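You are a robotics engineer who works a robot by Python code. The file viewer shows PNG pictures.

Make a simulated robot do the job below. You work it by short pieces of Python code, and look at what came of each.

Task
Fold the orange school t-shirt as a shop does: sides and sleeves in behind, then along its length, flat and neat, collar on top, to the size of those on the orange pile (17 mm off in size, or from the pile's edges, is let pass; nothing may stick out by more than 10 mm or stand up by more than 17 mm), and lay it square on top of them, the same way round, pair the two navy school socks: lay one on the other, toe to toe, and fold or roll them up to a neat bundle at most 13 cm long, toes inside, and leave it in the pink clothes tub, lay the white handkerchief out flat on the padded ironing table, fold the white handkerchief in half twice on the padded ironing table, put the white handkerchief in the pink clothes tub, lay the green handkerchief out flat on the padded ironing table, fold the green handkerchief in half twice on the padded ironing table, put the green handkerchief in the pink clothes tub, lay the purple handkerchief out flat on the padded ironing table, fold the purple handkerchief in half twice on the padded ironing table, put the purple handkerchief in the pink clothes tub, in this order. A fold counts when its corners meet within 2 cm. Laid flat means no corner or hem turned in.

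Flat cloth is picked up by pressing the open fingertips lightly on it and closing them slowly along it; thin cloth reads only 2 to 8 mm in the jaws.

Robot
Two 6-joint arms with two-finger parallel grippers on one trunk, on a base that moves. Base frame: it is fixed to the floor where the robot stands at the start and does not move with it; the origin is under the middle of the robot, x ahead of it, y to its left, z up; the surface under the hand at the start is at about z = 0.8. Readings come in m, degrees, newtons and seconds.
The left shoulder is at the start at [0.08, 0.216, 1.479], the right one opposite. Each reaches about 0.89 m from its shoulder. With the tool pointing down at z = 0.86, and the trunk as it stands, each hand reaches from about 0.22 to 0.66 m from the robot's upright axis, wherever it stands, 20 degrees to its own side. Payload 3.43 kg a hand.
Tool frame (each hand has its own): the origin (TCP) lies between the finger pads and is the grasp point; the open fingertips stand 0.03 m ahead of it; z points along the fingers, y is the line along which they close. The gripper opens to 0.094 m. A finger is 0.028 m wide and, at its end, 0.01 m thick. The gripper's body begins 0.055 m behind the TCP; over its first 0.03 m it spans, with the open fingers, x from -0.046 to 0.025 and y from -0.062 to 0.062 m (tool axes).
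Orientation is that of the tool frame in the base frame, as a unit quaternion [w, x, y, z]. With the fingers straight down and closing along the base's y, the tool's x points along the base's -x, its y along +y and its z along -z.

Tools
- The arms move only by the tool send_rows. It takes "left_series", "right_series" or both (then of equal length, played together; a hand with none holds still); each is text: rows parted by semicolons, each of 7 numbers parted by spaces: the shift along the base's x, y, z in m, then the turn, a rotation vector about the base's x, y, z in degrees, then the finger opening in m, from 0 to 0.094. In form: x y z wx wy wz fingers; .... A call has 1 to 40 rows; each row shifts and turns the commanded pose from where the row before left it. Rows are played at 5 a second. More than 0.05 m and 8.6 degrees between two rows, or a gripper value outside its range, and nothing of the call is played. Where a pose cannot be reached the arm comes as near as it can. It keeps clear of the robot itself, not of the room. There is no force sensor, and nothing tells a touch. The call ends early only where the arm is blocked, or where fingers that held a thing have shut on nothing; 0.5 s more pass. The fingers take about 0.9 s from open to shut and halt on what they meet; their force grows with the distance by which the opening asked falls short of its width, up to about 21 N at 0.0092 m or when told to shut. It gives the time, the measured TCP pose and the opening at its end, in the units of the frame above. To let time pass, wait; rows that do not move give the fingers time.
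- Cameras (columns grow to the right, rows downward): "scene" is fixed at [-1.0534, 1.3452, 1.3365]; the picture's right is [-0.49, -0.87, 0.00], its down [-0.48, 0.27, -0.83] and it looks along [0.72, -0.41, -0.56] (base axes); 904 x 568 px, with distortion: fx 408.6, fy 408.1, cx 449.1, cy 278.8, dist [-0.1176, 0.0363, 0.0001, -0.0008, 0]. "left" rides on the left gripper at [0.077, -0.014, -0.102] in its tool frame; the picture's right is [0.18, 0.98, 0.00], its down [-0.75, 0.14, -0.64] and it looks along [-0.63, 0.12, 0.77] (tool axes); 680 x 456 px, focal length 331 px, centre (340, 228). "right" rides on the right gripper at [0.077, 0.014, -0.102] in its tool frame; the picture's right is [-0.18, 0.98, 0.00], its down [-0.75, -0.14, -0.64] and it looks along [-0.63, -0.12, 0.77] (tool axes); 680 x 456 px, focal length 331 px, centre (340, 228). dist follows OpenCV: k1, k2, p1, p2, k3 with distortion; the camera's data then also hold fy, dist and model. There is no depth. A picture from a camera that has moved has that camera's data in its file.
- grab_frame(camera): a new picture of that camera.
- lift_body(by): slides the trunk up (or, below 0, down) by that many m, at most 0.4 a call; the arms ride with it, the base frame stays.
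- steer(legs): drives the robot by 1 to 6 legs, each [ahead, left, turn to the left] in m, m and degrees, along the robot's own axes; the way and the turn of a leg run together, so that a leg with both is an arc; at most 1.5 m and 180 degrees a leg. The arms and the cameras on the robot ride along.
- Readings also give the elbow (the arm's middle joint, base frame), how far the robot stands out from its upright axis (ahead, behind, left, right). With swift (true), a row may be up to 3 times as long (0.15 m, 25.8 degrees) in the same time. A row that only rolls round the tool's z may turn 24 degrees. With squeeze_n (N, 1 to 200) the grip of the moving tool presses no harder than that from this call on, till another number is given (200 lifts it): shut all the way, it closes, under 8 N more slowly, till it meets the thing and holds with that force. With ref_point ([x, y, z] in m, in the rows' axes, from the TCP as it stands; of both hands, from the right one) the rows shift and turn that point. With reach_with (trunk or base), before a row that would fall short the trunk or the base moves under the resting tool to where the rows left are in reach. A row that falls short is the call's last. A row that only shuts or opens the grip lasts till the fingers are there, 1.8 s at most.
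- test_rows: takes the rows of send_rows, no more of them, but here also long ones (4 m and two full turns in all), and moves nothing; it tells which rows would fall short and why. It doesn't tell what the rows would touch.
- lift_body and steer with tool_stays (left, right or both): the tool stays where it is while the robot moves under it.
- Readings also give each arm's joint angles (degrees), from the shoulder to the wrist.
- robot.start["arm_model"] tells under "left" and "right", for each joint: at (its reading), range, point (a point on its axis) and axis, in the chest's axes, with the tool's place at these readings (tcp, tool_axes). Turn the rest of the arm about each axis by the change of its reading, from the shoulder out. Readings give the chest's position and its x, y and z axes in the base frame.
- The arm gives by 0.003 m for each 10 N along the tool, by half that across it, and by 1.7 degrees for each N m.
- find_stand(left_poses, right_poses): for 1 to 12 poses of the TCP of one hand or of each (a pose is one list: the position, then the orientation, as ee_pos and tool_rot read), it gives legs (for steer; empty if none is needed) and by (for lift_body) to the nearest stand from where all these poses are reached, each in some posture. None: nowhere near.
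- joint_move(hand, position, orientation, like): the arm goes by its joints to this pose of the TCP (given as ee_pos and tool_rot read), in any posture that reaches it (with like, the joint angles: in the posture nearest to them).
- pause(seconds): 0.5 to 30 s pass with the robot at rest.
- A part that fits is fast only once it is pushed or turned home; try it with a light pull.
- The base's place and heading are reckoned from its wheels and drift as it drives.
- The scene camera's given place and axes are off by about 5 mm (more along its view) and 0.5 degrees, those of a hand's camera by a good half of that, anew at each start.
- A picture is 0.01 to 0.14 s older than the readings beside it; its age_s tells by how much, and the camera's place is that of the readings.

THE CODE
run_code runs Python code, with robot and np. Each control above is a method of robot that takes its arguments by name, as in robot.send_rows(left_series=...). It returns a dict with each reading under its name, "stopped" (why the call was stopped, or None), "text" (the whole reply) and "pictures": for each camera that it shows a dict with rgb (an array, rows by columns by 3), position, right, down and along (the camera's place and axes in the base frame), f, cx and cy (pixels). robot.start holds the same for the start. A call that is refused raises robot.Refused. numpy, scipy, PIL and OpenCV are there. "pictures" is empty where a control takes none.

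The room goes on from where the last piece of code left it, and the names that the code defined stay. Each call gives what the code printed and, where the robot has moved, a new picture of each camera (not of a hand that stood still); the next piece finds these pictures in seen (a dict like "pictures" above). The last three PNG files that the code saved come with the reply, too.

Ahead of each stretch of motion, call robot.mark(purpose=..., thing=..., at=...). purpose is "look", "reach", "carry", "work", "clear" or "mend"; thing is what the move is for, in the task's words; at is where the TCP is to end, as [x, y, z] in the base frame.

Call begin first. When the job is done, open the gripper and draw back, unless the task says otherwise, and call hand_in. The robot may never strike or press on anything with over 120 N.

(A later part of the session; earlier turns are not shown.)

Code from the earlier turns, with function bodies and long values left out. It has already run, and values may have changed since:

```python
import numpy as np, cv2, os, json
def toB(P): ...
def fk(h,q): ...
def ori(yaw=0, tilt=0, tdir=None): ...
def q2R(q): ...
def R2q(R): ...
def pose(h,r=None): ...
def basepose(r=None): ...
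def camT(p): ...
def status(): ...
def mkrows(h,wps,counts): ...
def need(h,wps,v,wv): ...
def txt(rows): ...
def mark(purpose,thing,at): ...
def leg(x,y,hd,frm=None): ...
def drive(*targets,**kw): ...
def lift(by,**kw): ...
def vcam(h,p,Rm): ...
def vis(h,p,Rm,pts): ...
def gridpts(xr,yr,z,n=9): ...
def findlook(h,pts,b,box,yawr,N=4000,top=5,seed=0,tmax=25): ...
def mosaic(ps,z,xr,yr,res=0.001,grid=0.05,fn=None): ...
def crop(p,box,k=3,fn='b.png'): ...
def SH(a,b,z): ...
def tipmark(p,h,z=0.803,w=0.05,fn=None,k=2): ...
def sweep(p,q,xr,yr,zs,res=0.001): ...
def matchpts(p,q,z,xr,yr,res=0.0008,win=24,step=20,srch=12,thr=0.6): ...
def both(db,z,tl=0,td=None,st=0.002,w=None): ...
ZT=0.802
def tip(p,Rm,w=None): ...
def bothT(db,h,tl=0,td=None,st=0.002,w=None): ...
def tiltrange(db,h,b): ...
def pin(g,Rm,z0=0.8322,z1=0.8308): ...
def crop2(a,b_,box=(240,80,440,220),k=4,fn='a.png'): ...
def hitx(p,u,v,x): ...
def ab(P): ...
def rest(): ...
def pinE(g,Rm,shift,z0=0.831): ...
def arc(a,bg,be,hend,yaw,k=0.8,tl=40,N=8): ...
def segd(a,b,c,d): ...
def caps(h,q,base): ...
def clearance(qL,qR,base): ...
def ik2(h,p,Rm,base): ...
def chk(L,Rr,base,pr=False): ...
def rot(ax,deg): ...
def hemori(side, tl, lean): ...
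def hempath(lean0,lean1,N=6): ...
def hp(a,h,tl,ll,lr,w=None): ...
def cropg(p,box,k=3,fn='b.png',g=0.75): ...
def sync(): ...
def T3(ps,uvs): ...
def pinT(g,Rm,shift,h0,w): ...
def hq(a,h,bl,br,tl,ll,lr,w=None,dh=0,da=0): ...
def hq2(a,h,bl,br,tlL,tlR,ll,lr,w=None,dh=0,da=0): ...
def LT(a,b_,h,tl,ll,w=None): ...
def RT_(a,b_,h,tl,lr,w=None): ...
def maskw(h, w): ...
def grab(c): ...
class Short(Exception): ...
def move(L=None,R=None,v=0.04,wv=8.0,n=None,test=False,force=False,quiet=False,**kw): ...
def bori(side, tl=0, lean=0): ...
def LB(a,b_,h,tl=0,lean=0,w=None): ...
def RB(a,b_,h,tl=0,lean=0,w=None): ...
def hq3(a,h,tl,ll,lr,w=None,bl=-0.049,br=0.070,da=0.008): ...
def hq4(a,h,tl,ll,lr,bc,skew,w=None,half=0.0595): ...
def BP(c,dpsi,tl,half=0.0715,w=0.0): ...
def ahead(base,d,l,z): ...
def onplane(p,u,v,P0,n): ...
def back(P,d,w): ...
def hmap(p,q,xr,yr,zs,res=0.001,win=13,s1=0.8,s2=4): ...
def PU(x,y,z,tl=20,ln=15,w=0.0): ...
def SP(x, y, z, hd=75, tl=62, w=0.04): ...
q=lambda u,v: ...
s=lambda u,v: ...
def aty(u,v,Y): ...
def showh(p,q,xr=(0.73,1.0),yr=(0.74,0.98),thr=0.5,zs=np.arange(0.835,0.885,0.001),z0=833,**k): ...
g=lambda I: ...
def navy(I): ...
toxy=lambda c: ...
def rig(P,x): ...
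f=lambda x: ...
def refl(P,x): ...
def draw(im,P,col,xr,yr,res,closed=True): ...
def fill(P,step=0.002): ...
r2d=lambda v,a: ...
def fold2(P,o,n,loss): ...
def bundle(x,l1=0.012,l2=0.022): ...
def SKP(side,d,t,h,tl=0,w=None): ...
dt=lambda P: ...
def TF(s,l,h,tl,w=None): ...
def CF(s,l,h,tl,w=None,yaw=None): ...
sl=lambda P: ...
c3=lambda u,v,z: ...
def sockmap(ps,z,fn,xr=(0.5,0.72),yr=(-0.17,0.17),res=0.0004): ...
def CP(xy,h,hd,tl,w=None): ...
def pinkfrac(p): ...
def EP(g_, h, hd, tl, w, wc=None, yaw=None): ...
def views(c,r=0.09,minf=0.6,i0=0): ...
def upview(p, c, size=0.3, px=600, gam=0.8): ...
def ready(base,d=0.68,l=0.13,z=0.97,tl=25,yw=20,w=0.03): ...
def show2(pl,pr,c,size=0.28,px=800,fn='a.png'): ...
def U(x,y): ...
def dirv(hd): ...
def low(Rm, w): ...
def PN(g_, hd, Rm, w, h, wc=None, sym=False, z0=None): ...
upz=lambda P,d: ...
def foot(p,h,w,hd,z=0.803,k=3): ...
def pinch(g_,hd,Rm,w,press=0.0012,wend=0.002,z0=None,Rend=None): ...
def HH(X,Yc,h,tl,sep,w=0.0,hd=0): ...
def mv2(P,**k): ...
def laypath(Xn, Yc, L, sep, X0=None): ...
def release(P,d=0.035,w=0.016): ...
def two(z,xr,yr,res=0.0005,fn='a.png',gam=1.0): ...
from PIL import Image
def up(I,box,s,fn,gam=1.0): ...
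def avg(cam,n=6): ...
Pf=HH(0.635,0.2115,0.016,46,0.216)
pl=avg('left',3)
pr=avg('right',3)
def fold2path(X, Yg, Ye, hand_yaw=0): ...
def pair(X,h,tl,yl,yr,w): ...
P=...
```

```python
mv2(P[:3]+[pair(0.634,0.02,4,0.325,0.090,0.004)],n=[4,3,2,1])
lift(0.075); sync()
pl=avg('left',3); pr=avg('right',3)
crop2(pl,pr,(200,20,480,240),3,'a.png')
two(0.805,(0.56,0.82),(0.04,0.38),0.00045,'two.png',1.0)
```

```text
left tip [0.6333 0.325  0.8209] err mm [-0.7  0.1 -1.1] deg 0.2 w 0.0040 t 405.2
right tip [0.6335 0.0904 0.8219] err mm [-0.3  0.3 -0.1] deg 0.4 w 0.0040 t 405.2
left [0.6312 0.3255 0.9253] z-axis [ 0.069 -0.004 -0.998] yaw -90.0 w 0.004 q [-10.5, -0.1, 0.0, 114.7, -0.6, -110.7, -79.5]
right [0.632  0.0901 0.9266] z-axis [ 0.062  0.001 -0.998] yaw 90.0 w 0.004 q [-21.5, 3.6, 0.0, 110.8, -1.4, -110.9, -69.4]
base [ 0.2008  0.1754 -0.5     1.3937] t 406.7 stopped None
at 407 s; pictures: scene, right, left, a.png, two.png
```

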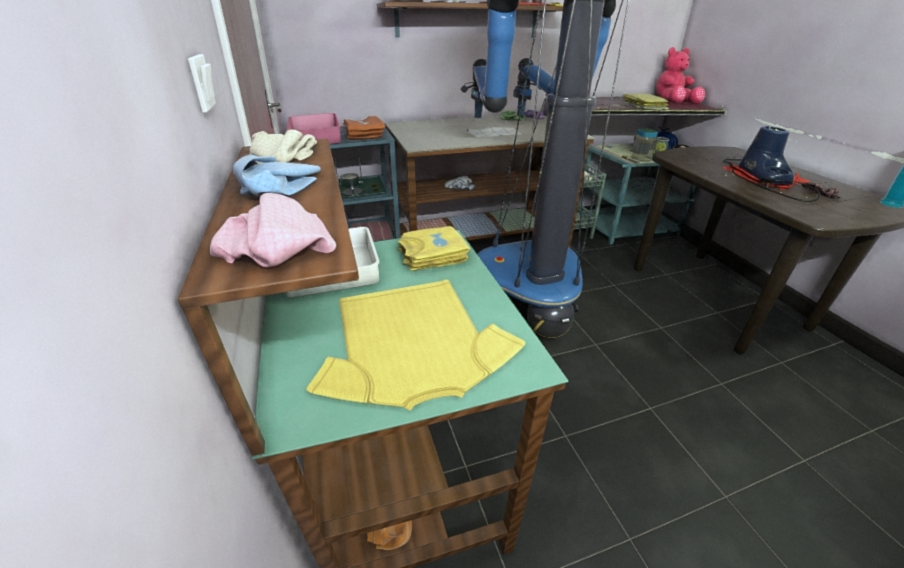

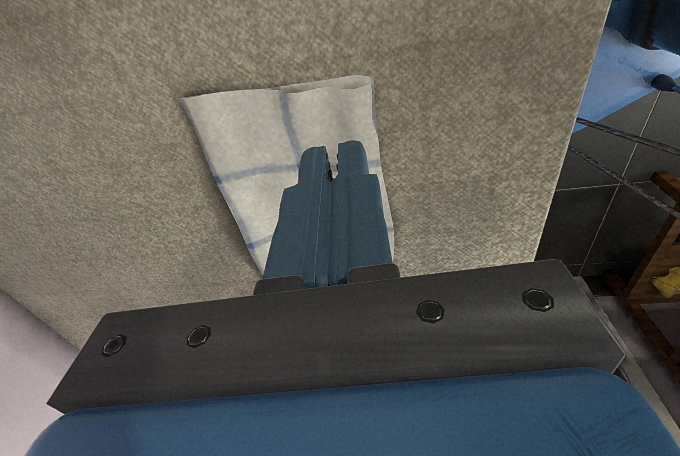

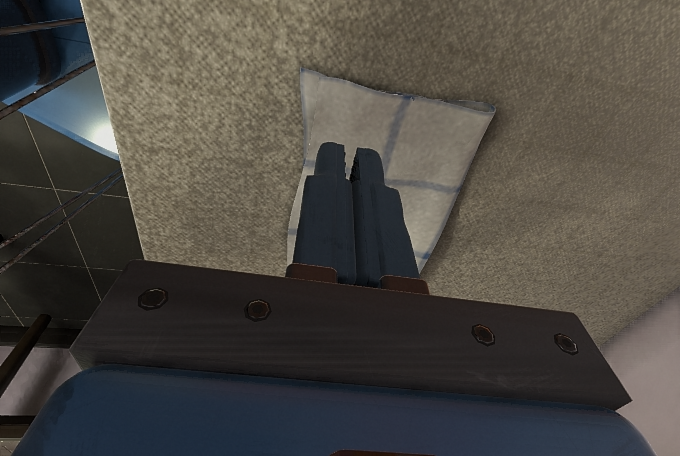

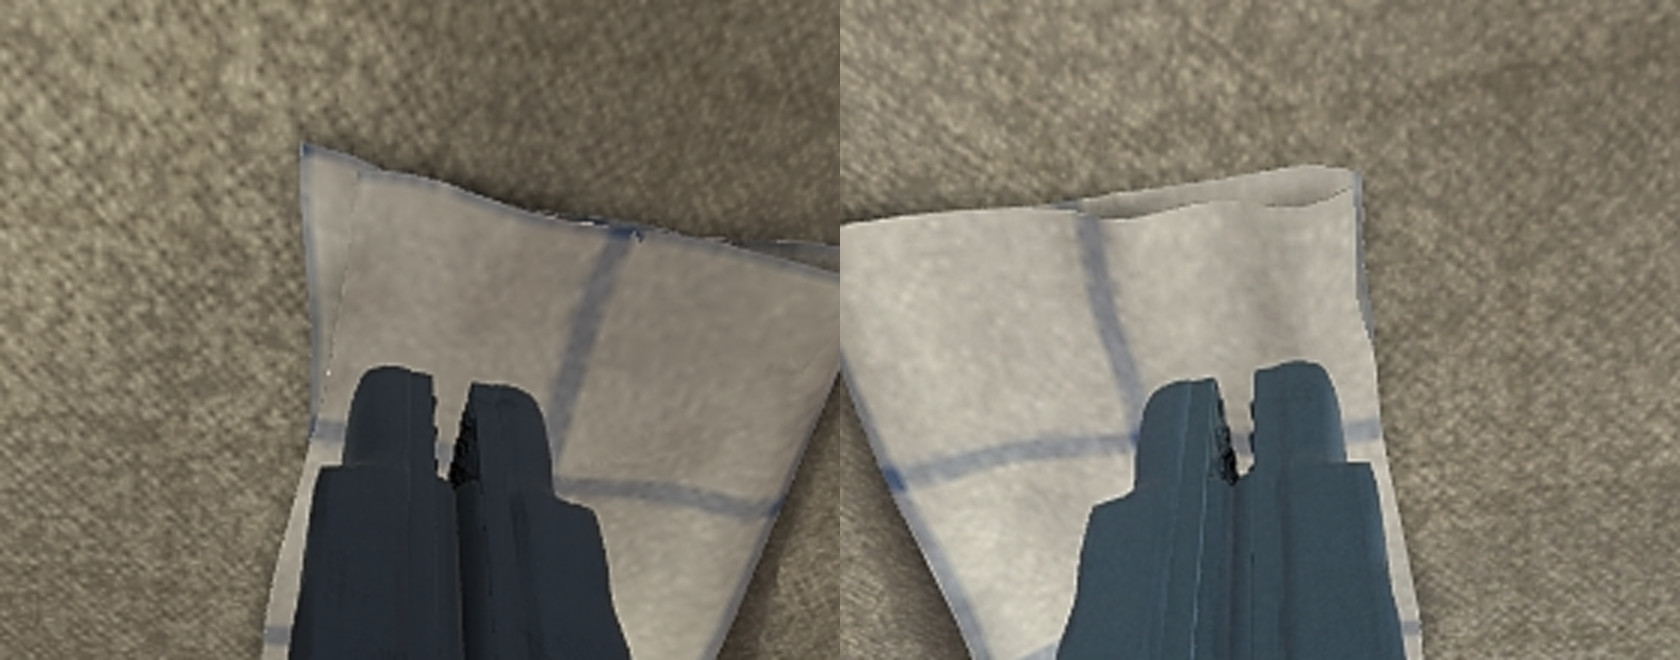

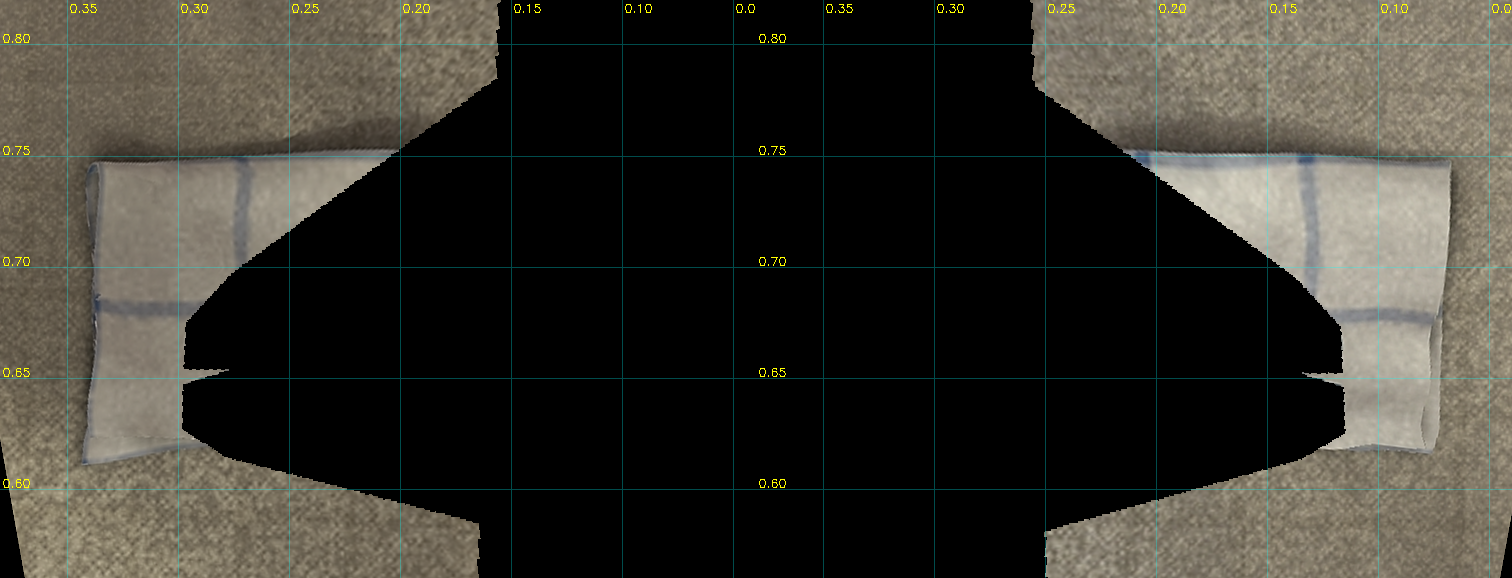

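```python
Rm=ori(0,1.5,-90)
Rw=[tip((0.66,0.21,ZT+0.085),ori(45,2,0),0.02),PN((0.668,0.316),-90,Rm,0.03,0.04)]
Lw=[tip((0.66,0.46,ZT+0.10),ori(-50,10,0),0.02),tip((0.66,0.55,ZT+0.11),ori(-10,15,0),0.035)]
B=(0.201,0.175,-0.5,1.3937)
print(chk(Lw,Rw,B,True))
mark('reach','white handkerchief: left short end',Rw[-1][0])
move(L=Lw,R=Rw)
pr=avg('right',3)
I=foot(pr,'right',0.03,0); Image.fromarray(g(I[0:800,500:1500])).save('a.png')
```

```text
[  12.    1.    0.  115.    2. -105.  -61.] [ -34.   16.    0.   92.   -1. -107.  -11.] (0, 0, 108)
[  27.    3.    0.  113.    7. -102.  -35.] [-45.  32.   0.  59.  -1. -92.  44.] (0, 0, 83)
[(0, 0, 108), (0, 0, 83)]
left tip [0.6601 0.5494 0.9116] err mm [ 0.2 -0.6 -0.4] deg 0.2 w 0.0350 t 409.6
right tip [0.6677 0.3311 0.8431] err mm [-0.2  0.3  0.5] deg 0.4 w 0.0301 t 409.6
at 410 s; pictures: scene, right, left, a.png
```

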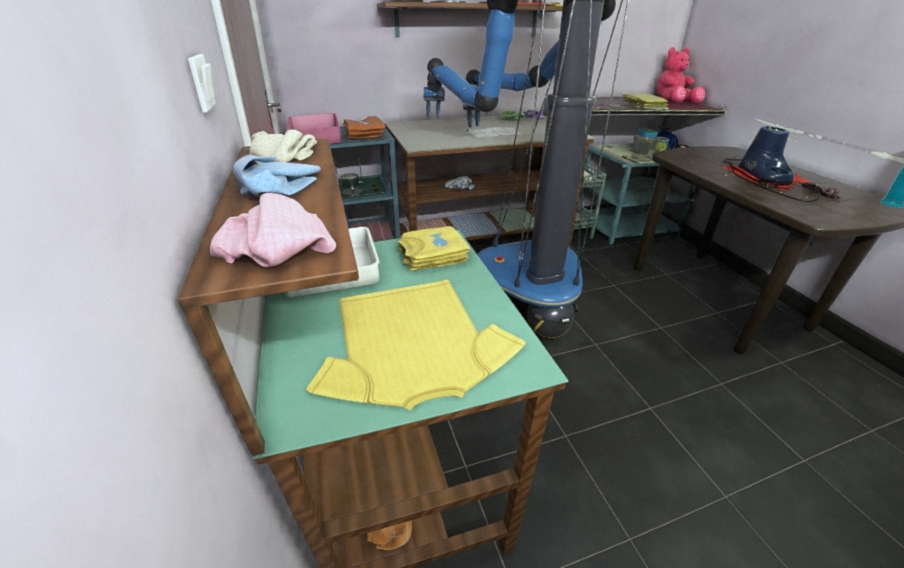

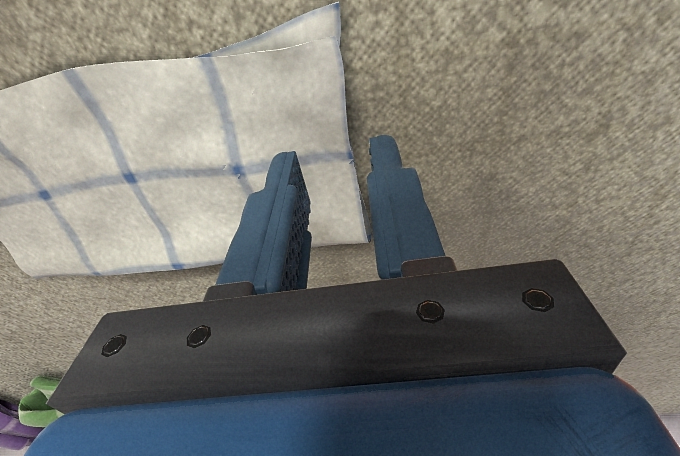

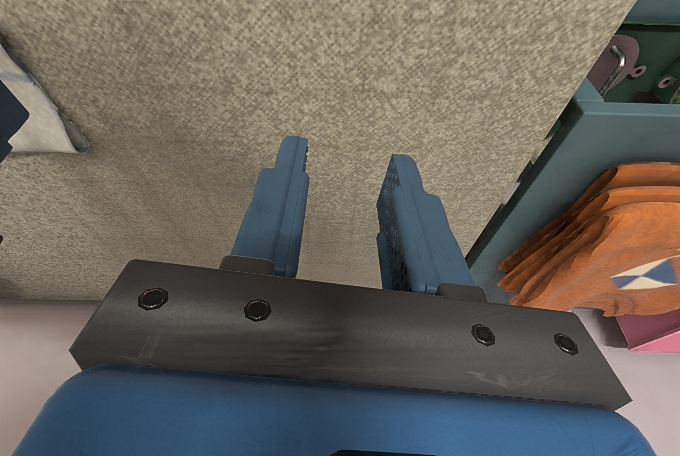

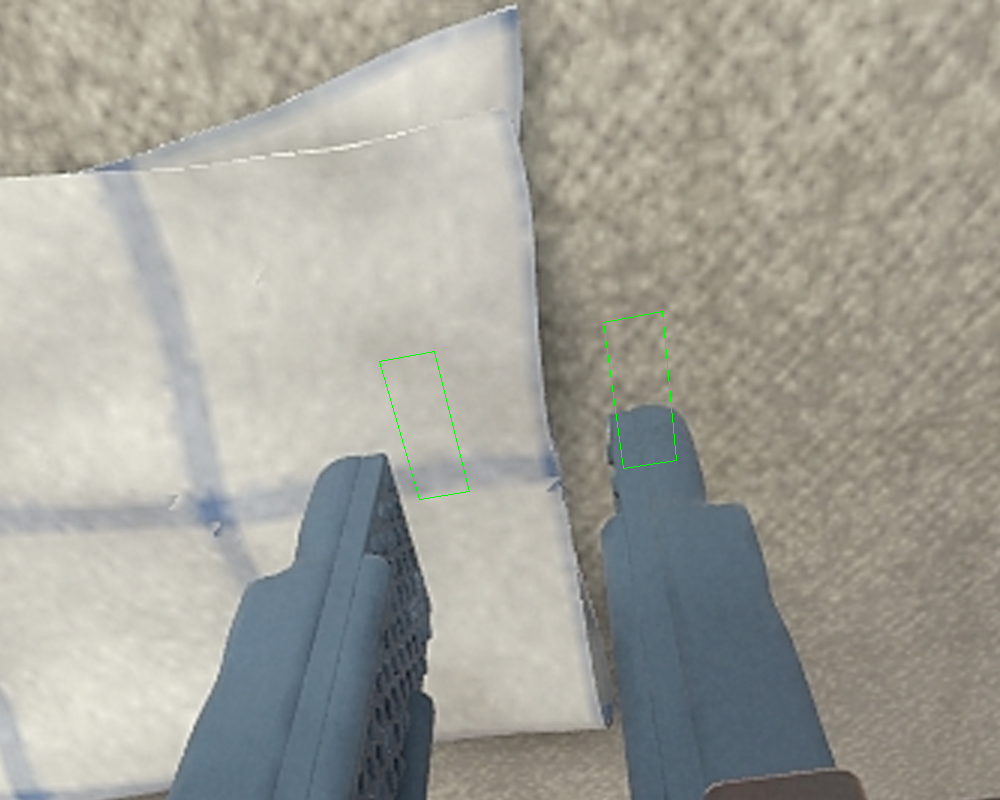

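```python
move(R=pinch((0.668,0.313),-90,Rm,0.031,press=0.0016,wend=0.003),n=[2,2,7,1])
pr=avg('right',2); pl=avg('left',2)
cropg(pr,(200,0,460,220),4,'a.png',0.8); cropg(pl,(0,0,160,200),4,'b.png',0.8)
```

```text
right tip [0.6684 0.3166 0.8022] err mm [0.4 2.3 1.6] deg 0.4 w 0.0058 t 412.1
at 412 s; pictures: scene, right, a.png, b.png
```

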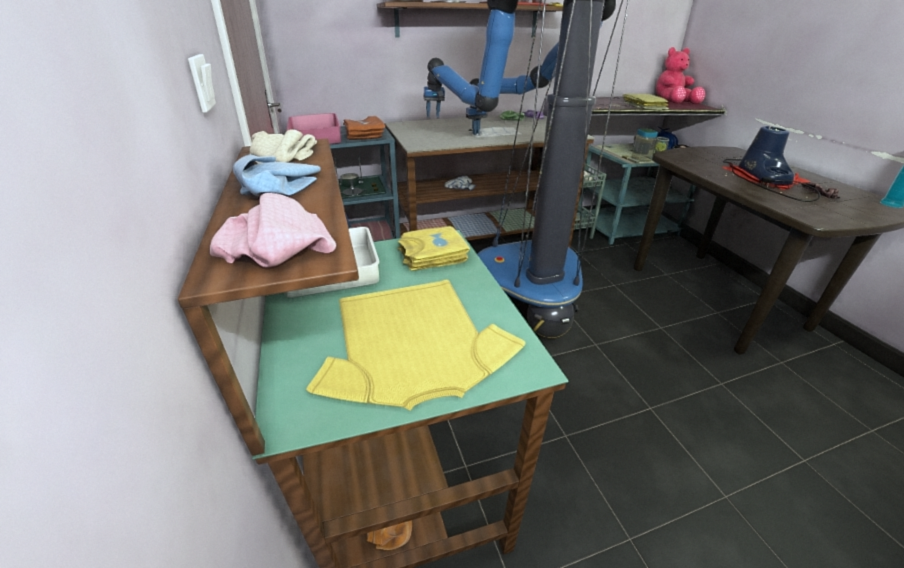

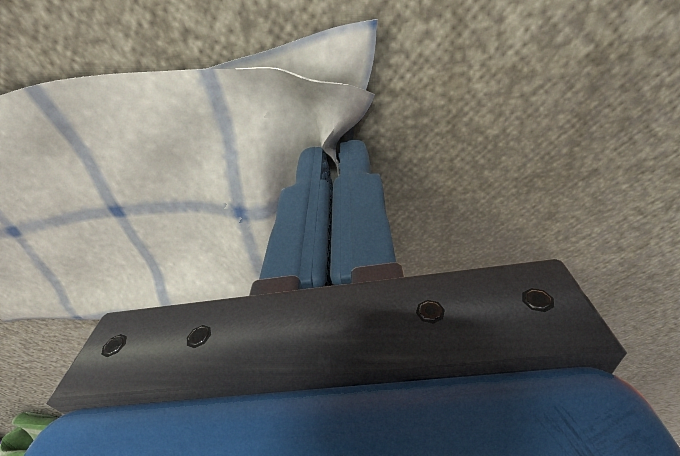

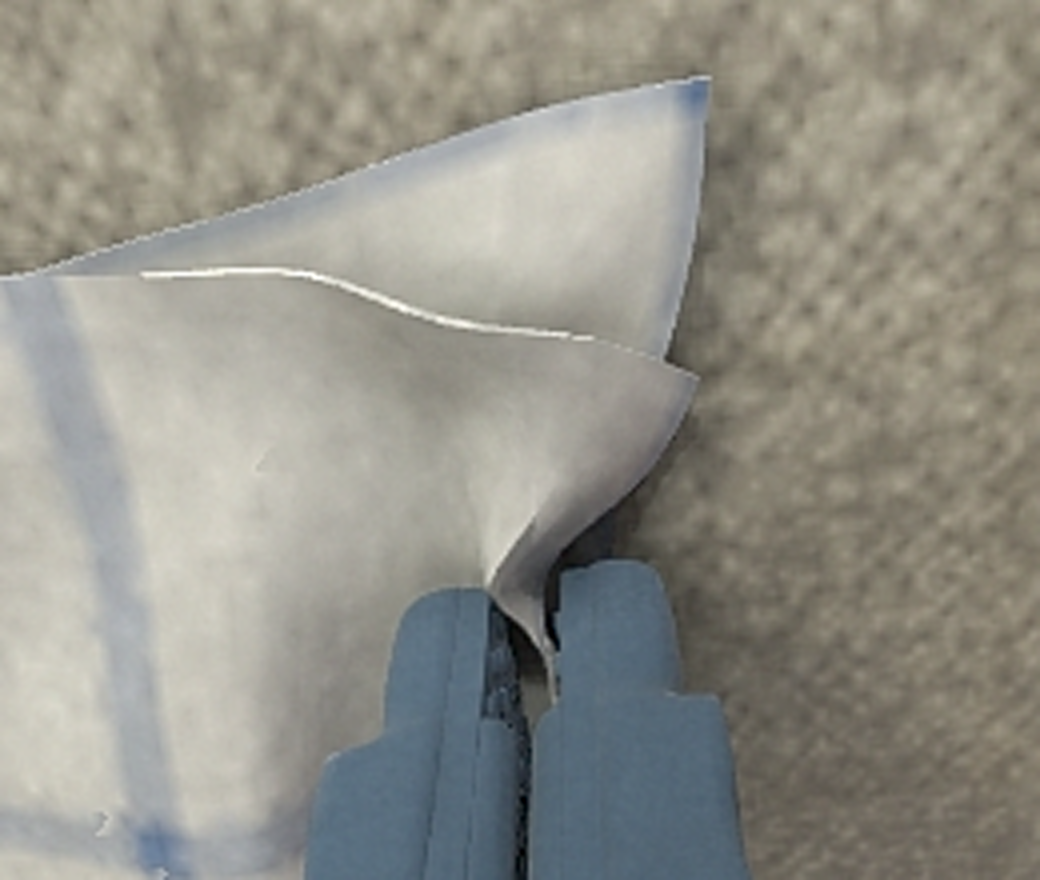

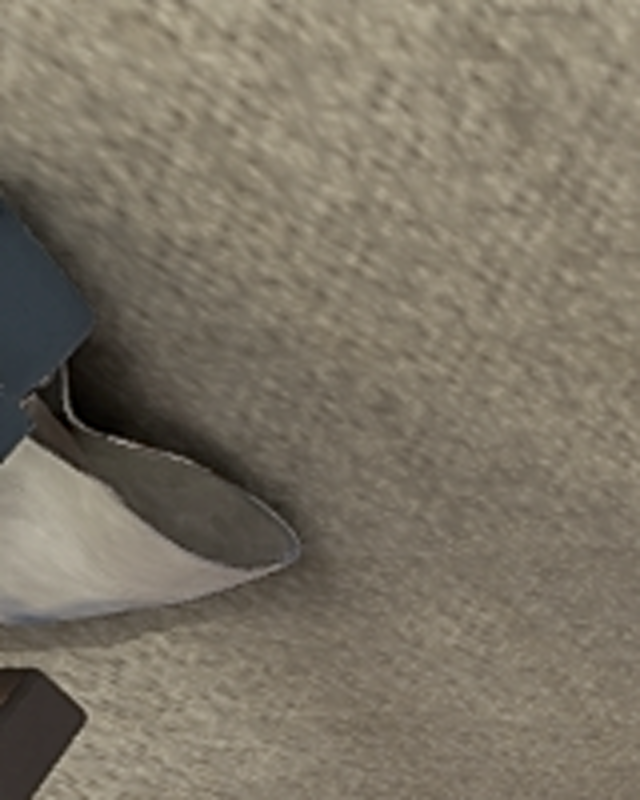

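```python
F=fold2path(0.668,0.316,0.097)
mark('work','white handkerchief: second fold',F[-1][0])
move(R=F[:2],v=0.025)
pr=avg('right',2); pl=avg('left',2)
cropg(pr,(180,0,480,240),4,'a.png',0.8)
```

```text
right tip [0.6678 0.2773 0.8727] err mm [-0.2  0.9  0.8] deg 0.4 w 0.0019 t 413.6
at 414 s; pictures: scene, right, a.png
```

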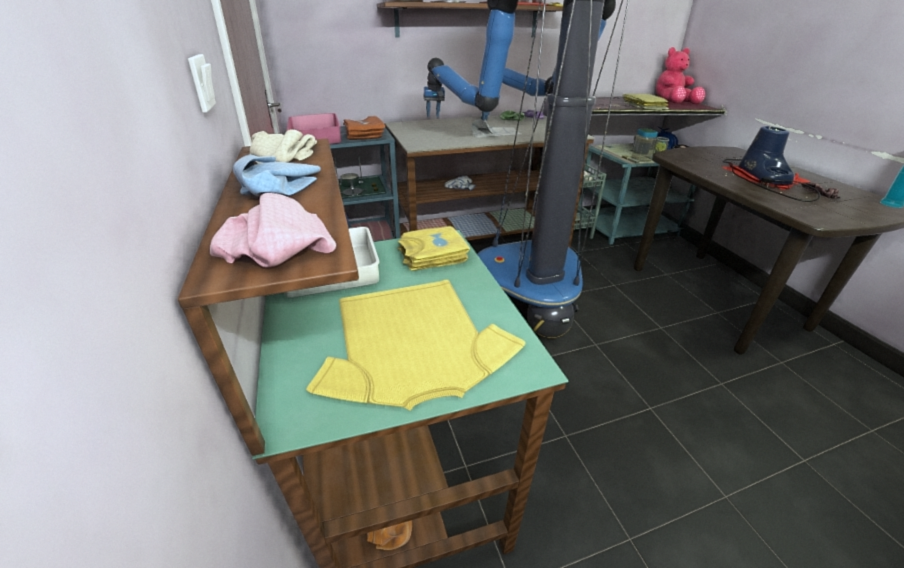

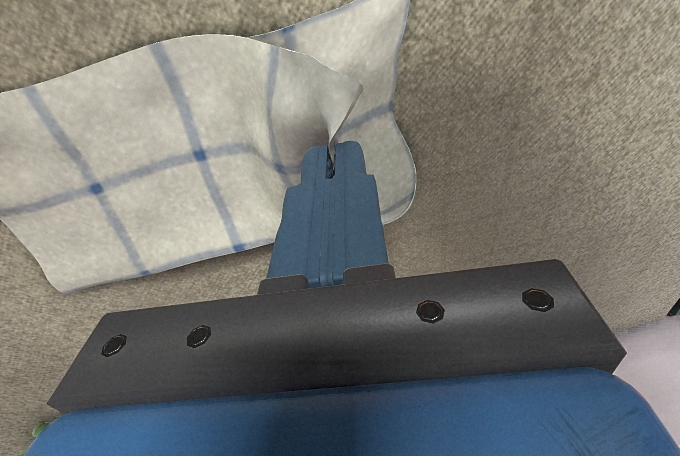

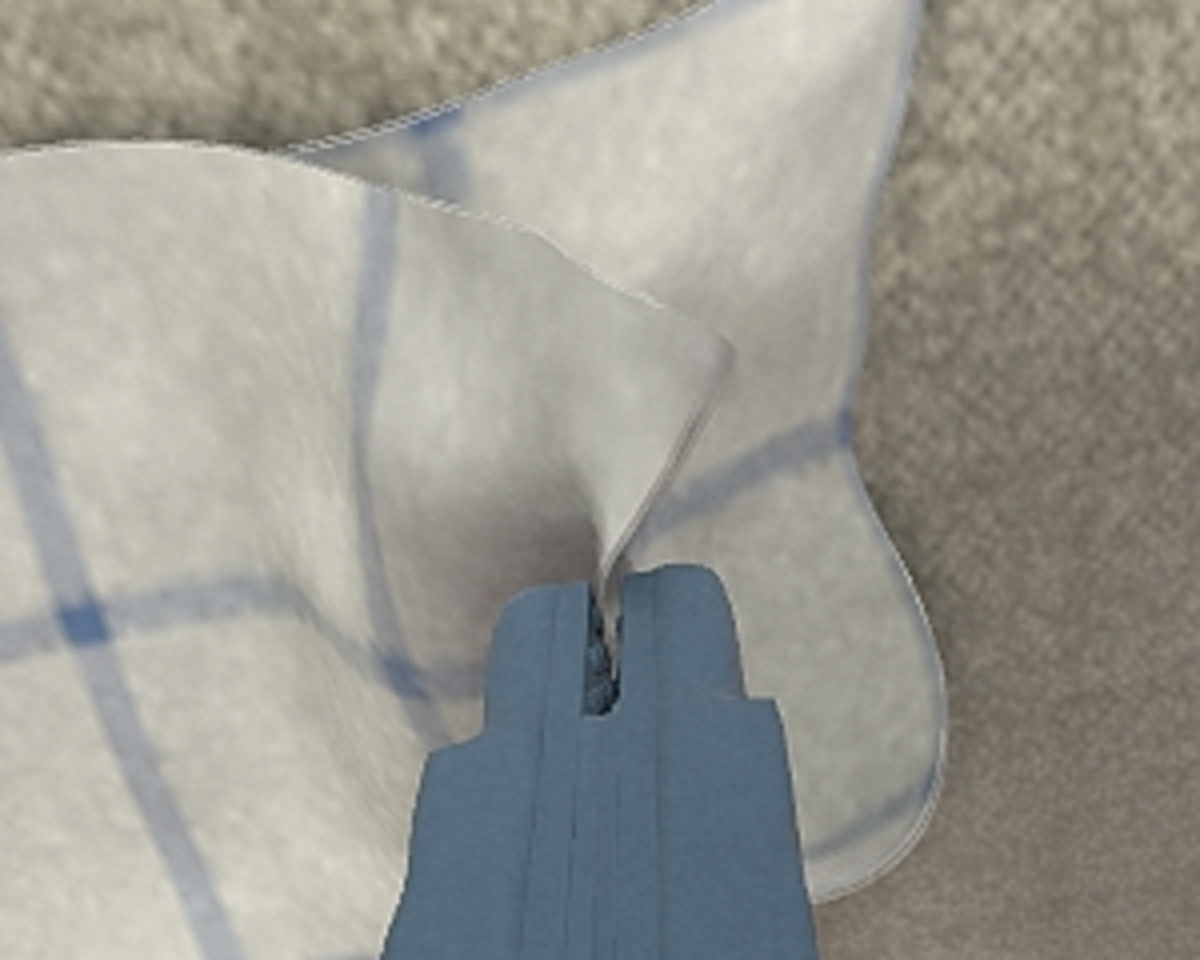

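```python
R0_=ori(0,0)
Rw=[F[0],tip((0.667,0.316,ZT+0.008),R0_,0.0),tip((0.667,0.322,ZT+0.008),R0_,0.03),tip((0.668,0.320,ZT+0.018),R0_,0.054),tip((0.668,0.318,ZT+0.04),R0_,0.054)]
mark('mend','white handkerchief: lower layer slipped',Rw[-1][0])
move(R=Rw,n=[2,2,2,2,1])
pr=avg('right',3); pl=avg('left',2)
I=foot(pr,'right',0.054,0); Image.fromarray(g(I[0:800,400:1500])).save('a.png')
mosaic([pr],0.805,(0.58,0.78),(0.18,0.38),0.00025,0.02,'b.png')
```

```text
right tip [0.6673 0.3188 0.842 ] err mm [-0.6  1.  -0. ] deg 0.5 w 0.0539 t 415.9
at 416 s; pictures: scene, right, a.png, b.png
```

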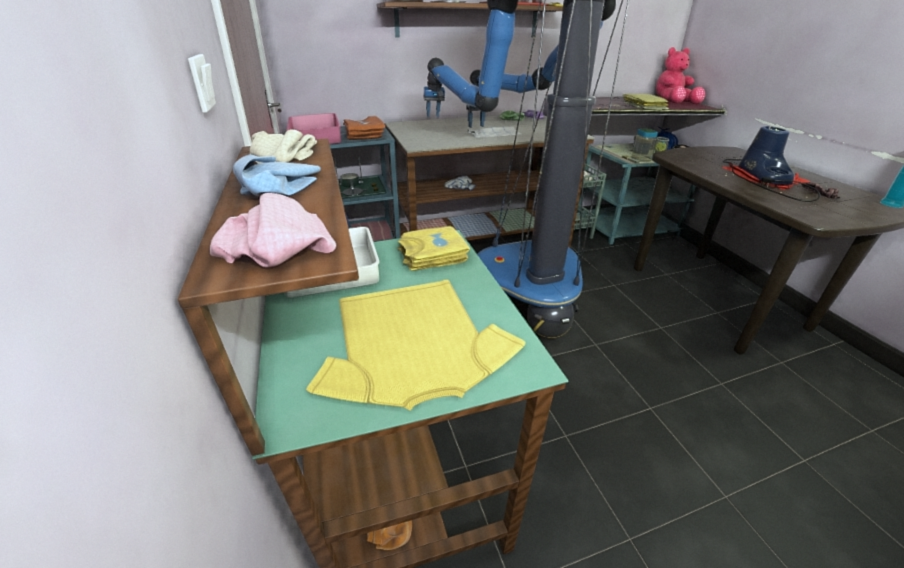

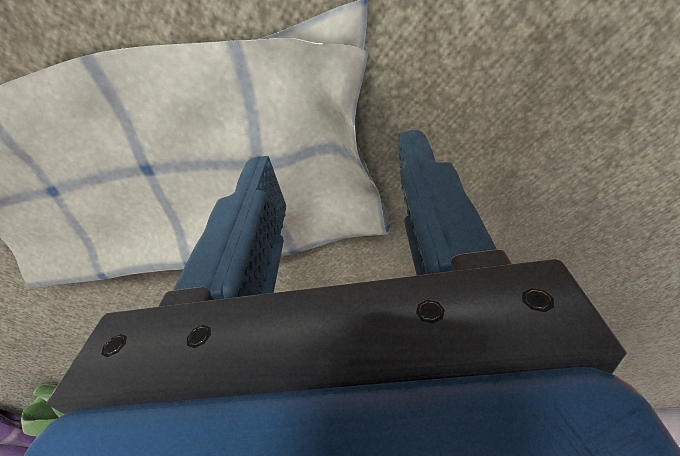

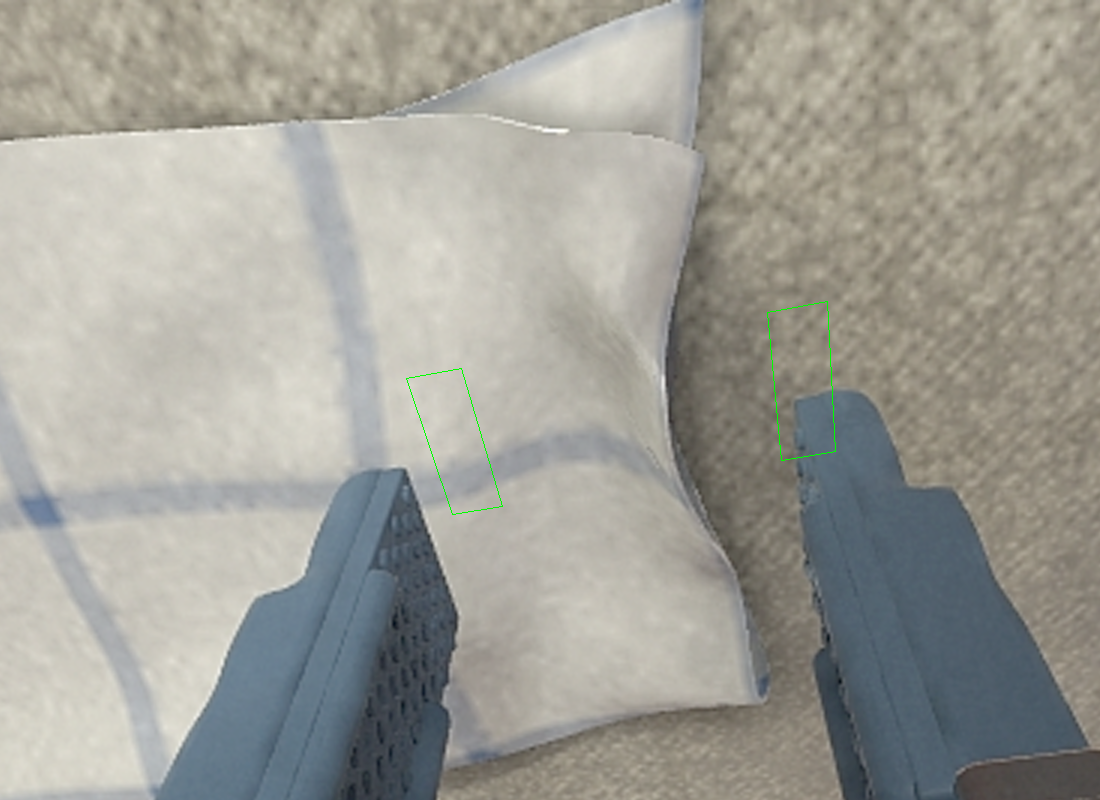

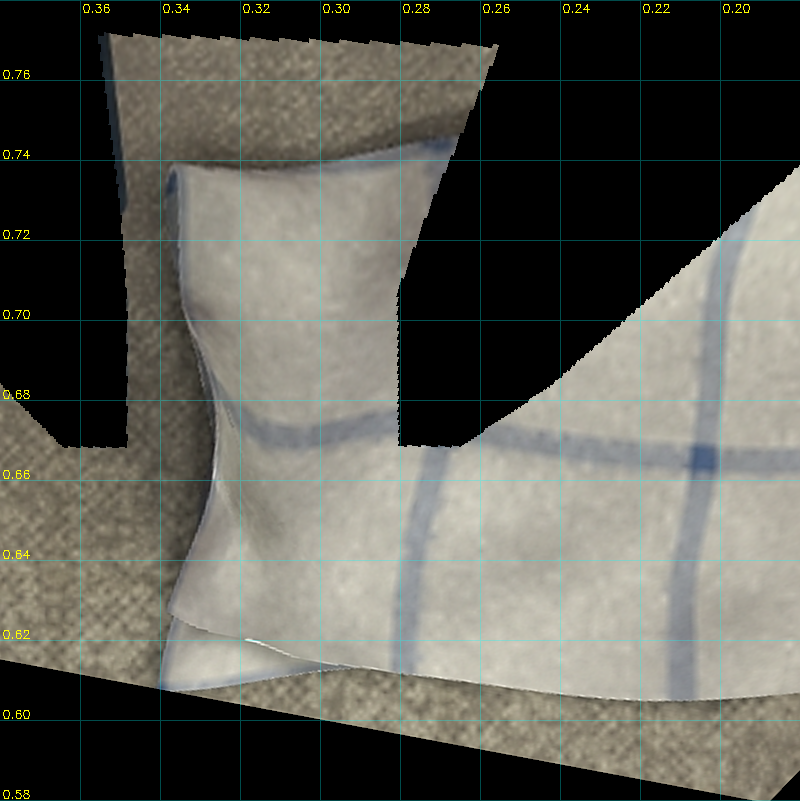

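```python
pl=avg('left',4)
cropg(pl,(0,0,130,190),6,'a.png',0.7); cropg(pr,(320,0,410,250),5,'b.png',0.7)
```

```text
at 416 s; pictures: a.png, b.png
```

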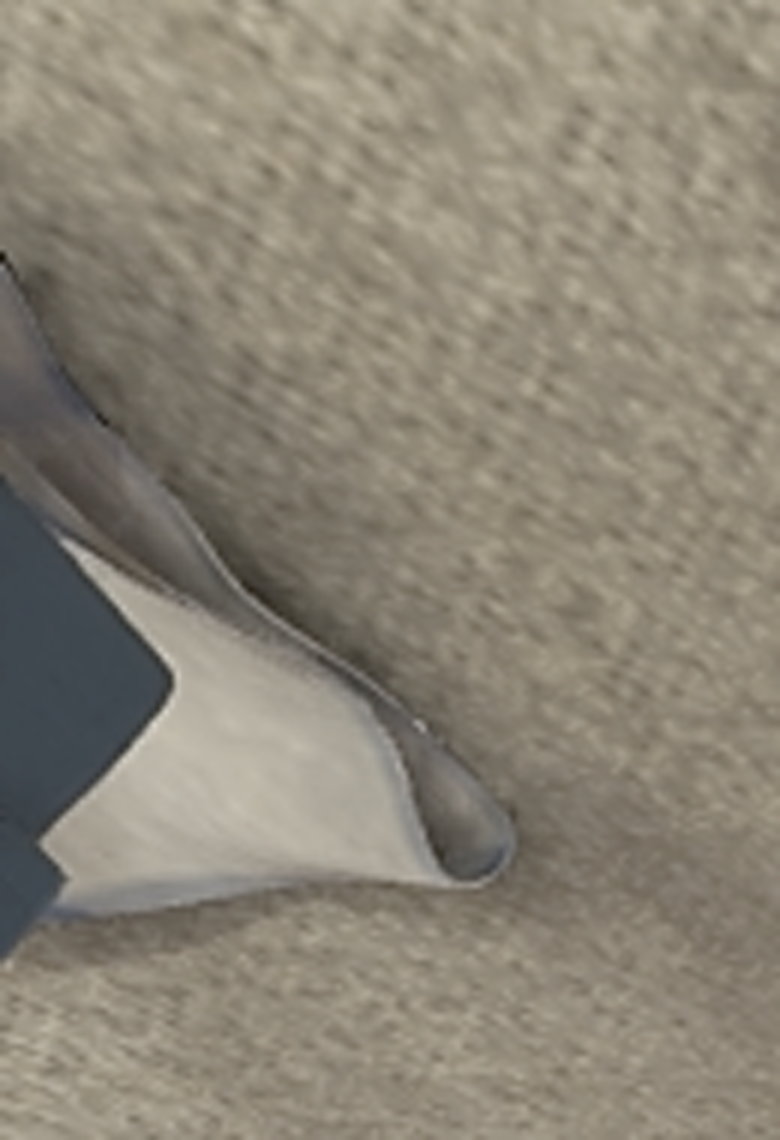

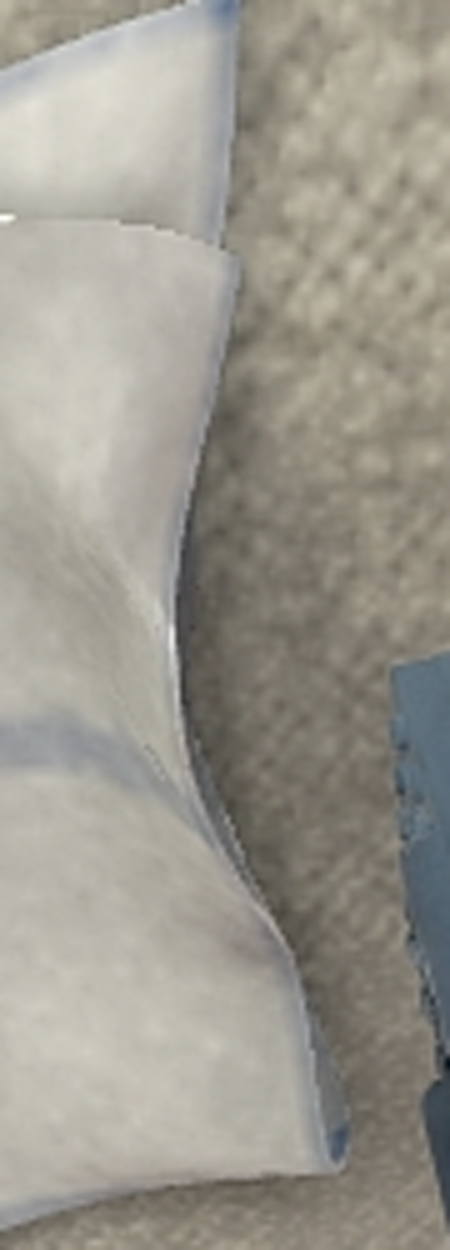

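```python
Rm=ori(0,0.9,-90)
mark('reach','white handkerchief: left short end',PN((0.672,0.290),-90,Rm,0.004,0)[0])
move(R=pinch((0.672,0.290),-90,Rm,0.052,press=0.0018,wend=0.005),n=[2,2,10,1])
pr=avg('right',2); pl=avg('left',2)
cropg(pr,(200,0,460,220),4,'a.png',0.8)
```

```text
right tip [0.6722 0.2935 0.8016] err mm [0.2 1.1 1.3] deg 0.3 w 0.0067 t 419.1
at 419 s; pictures: scene, right, a.png
```

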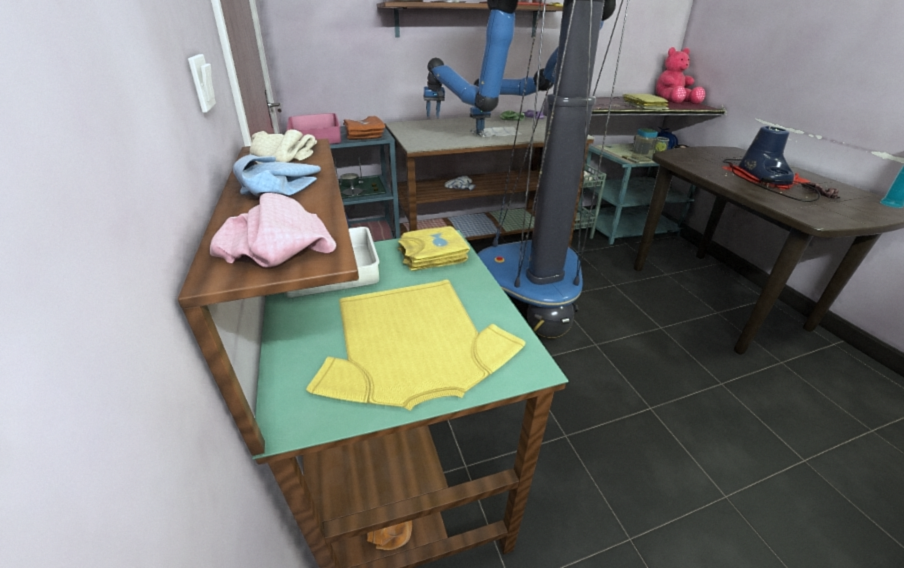

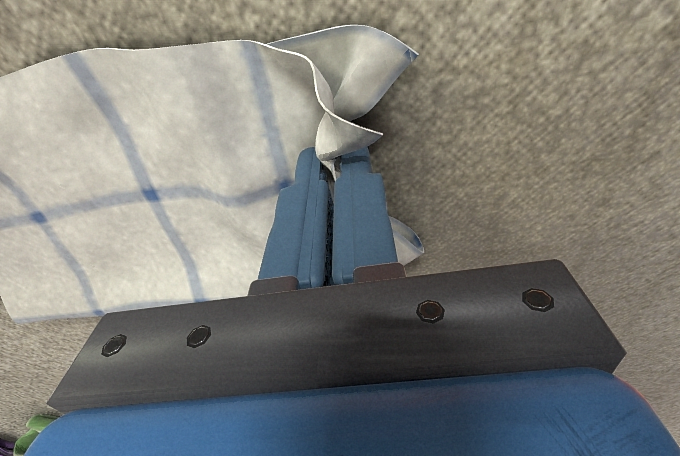

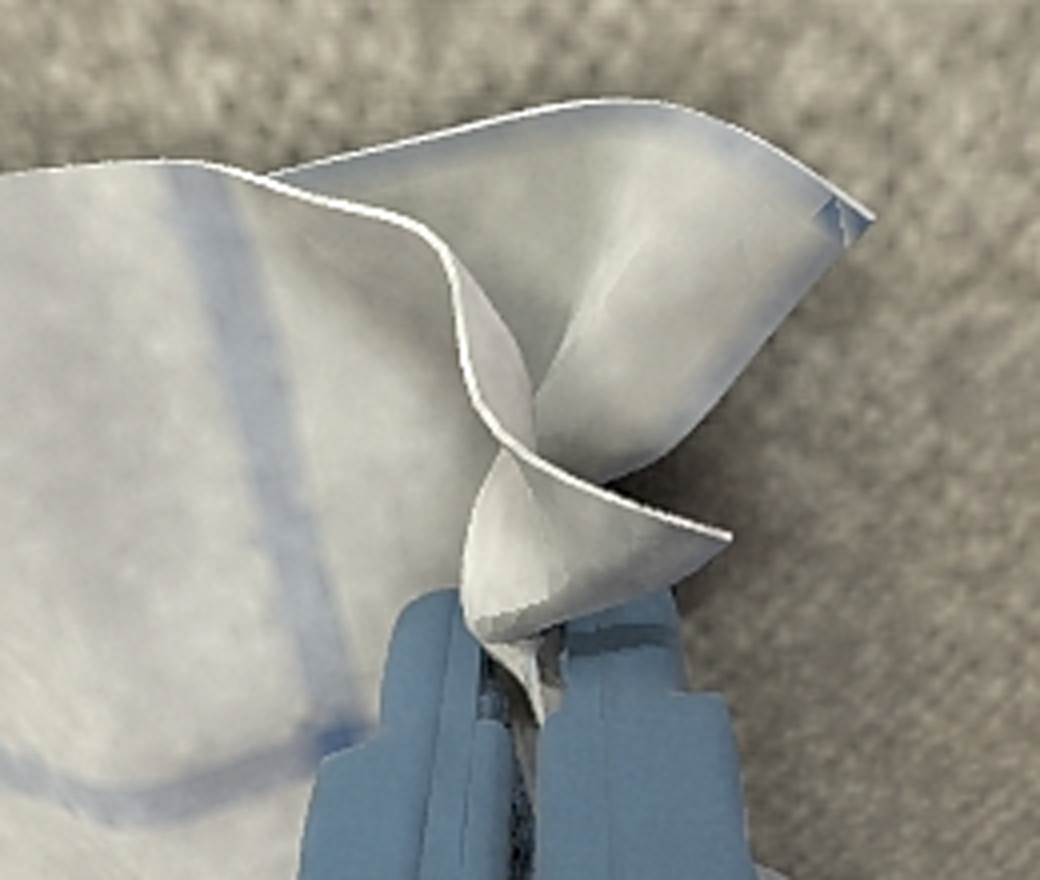

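```python
def fold2path(X,Yg,Ye,hand_yaw=0,X1=None):
    s=np.sign(Yg-Ye); td=90*s; D=Yg-Ye; k=abs(D)/0.225; X1=X if X1 is None else X1
    pts=[(0.035,0.03,4),(0.18,0.07,12),(0.42,0.092,22),(0.69,0.085,33),(0.88,0.06,42),(0.96,0.04,46)]
    return [tip((X+(X1-X)*f,Yg-D*f,ZT+h*k),ori(hand_yaw,tl,td),0.0) for f,h,tl in pts]
F=fold2path(0.672,0.293,0.120,X1=0.674)
mark('work','white handkerchief: second fold',F[-1][0])
move(R=F[:3],v=0.025)
pr=avg('right',2); pl=avg('left',2)
cropg(pr,(180,0,480,240),4,'a.png',0.8)
```

```text
right tip [0.6725 0.2212 0.8734] err mm [-0.4  1.   0.7] deg 0.3 w 0.0030 t 420.9
at 421 s; pictures: scene, right, a.png
```

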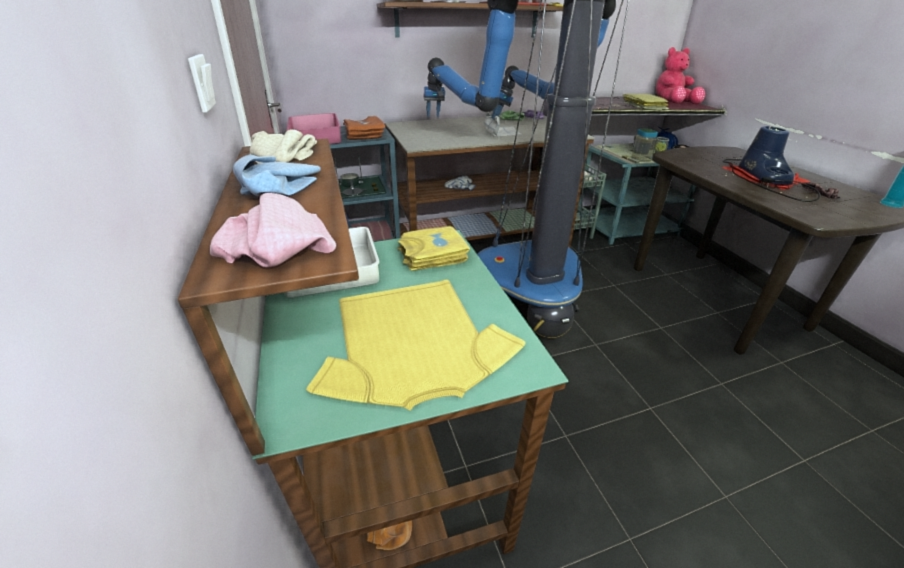

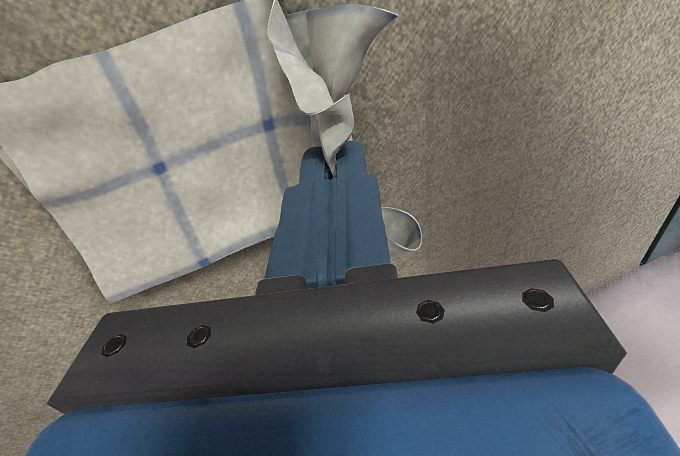

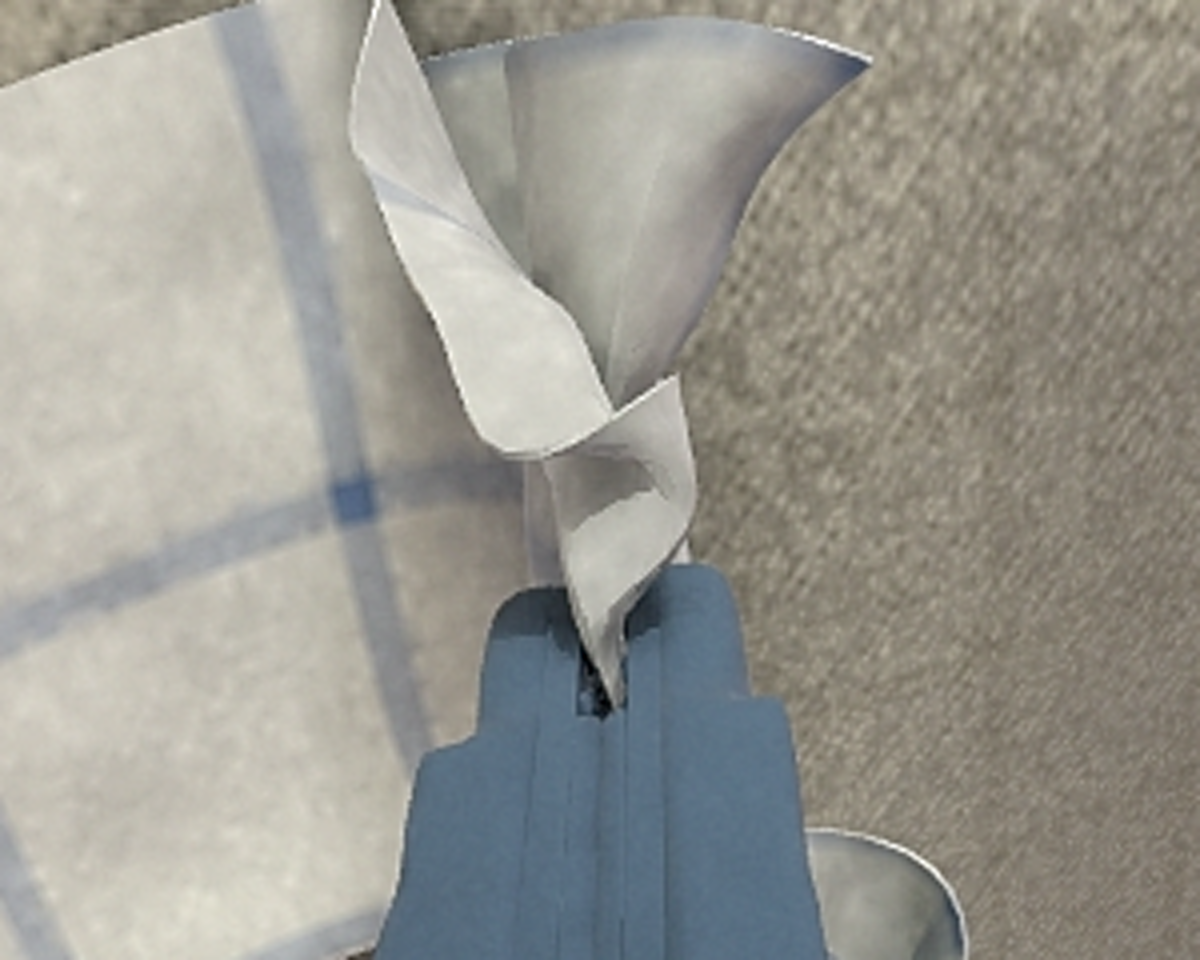

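```python
Pf=tip((0.674,0.120,ZT+0.019),ori(0,50,90),0.0)
move(L=[tip((0.66,0.50,ZT+0.12),ori(-5,12,0),0.035),tip((0.66,0.45,ZT+0.125),ori(0,10,0),0.035),tip((0.66,0.40,ZT+0.13),ori(0,10,0),0.035),tip((0.66,0.36,ZT+0.13),ori(0,10,0),0.035)],R=F[3:]+[Pf],v=0.025)
pr=avg('right',2); pl=avg('left',2)
cropg(pr,(160,0,480,240),4,'a.png',0.8)
```

```text
left tip [0.6606 0.3586 0.9327] err mm [ 0.5 -1.5  0.7] deg 0.3 w 0.0350 t 423.5
right tip [0.674  0.1203 0.8214] err mm [-0.   0.5  0.5] deg 0.5 w 0.0029 t 423.5
at 424 s; pictures: scene, right, left, a.png
```

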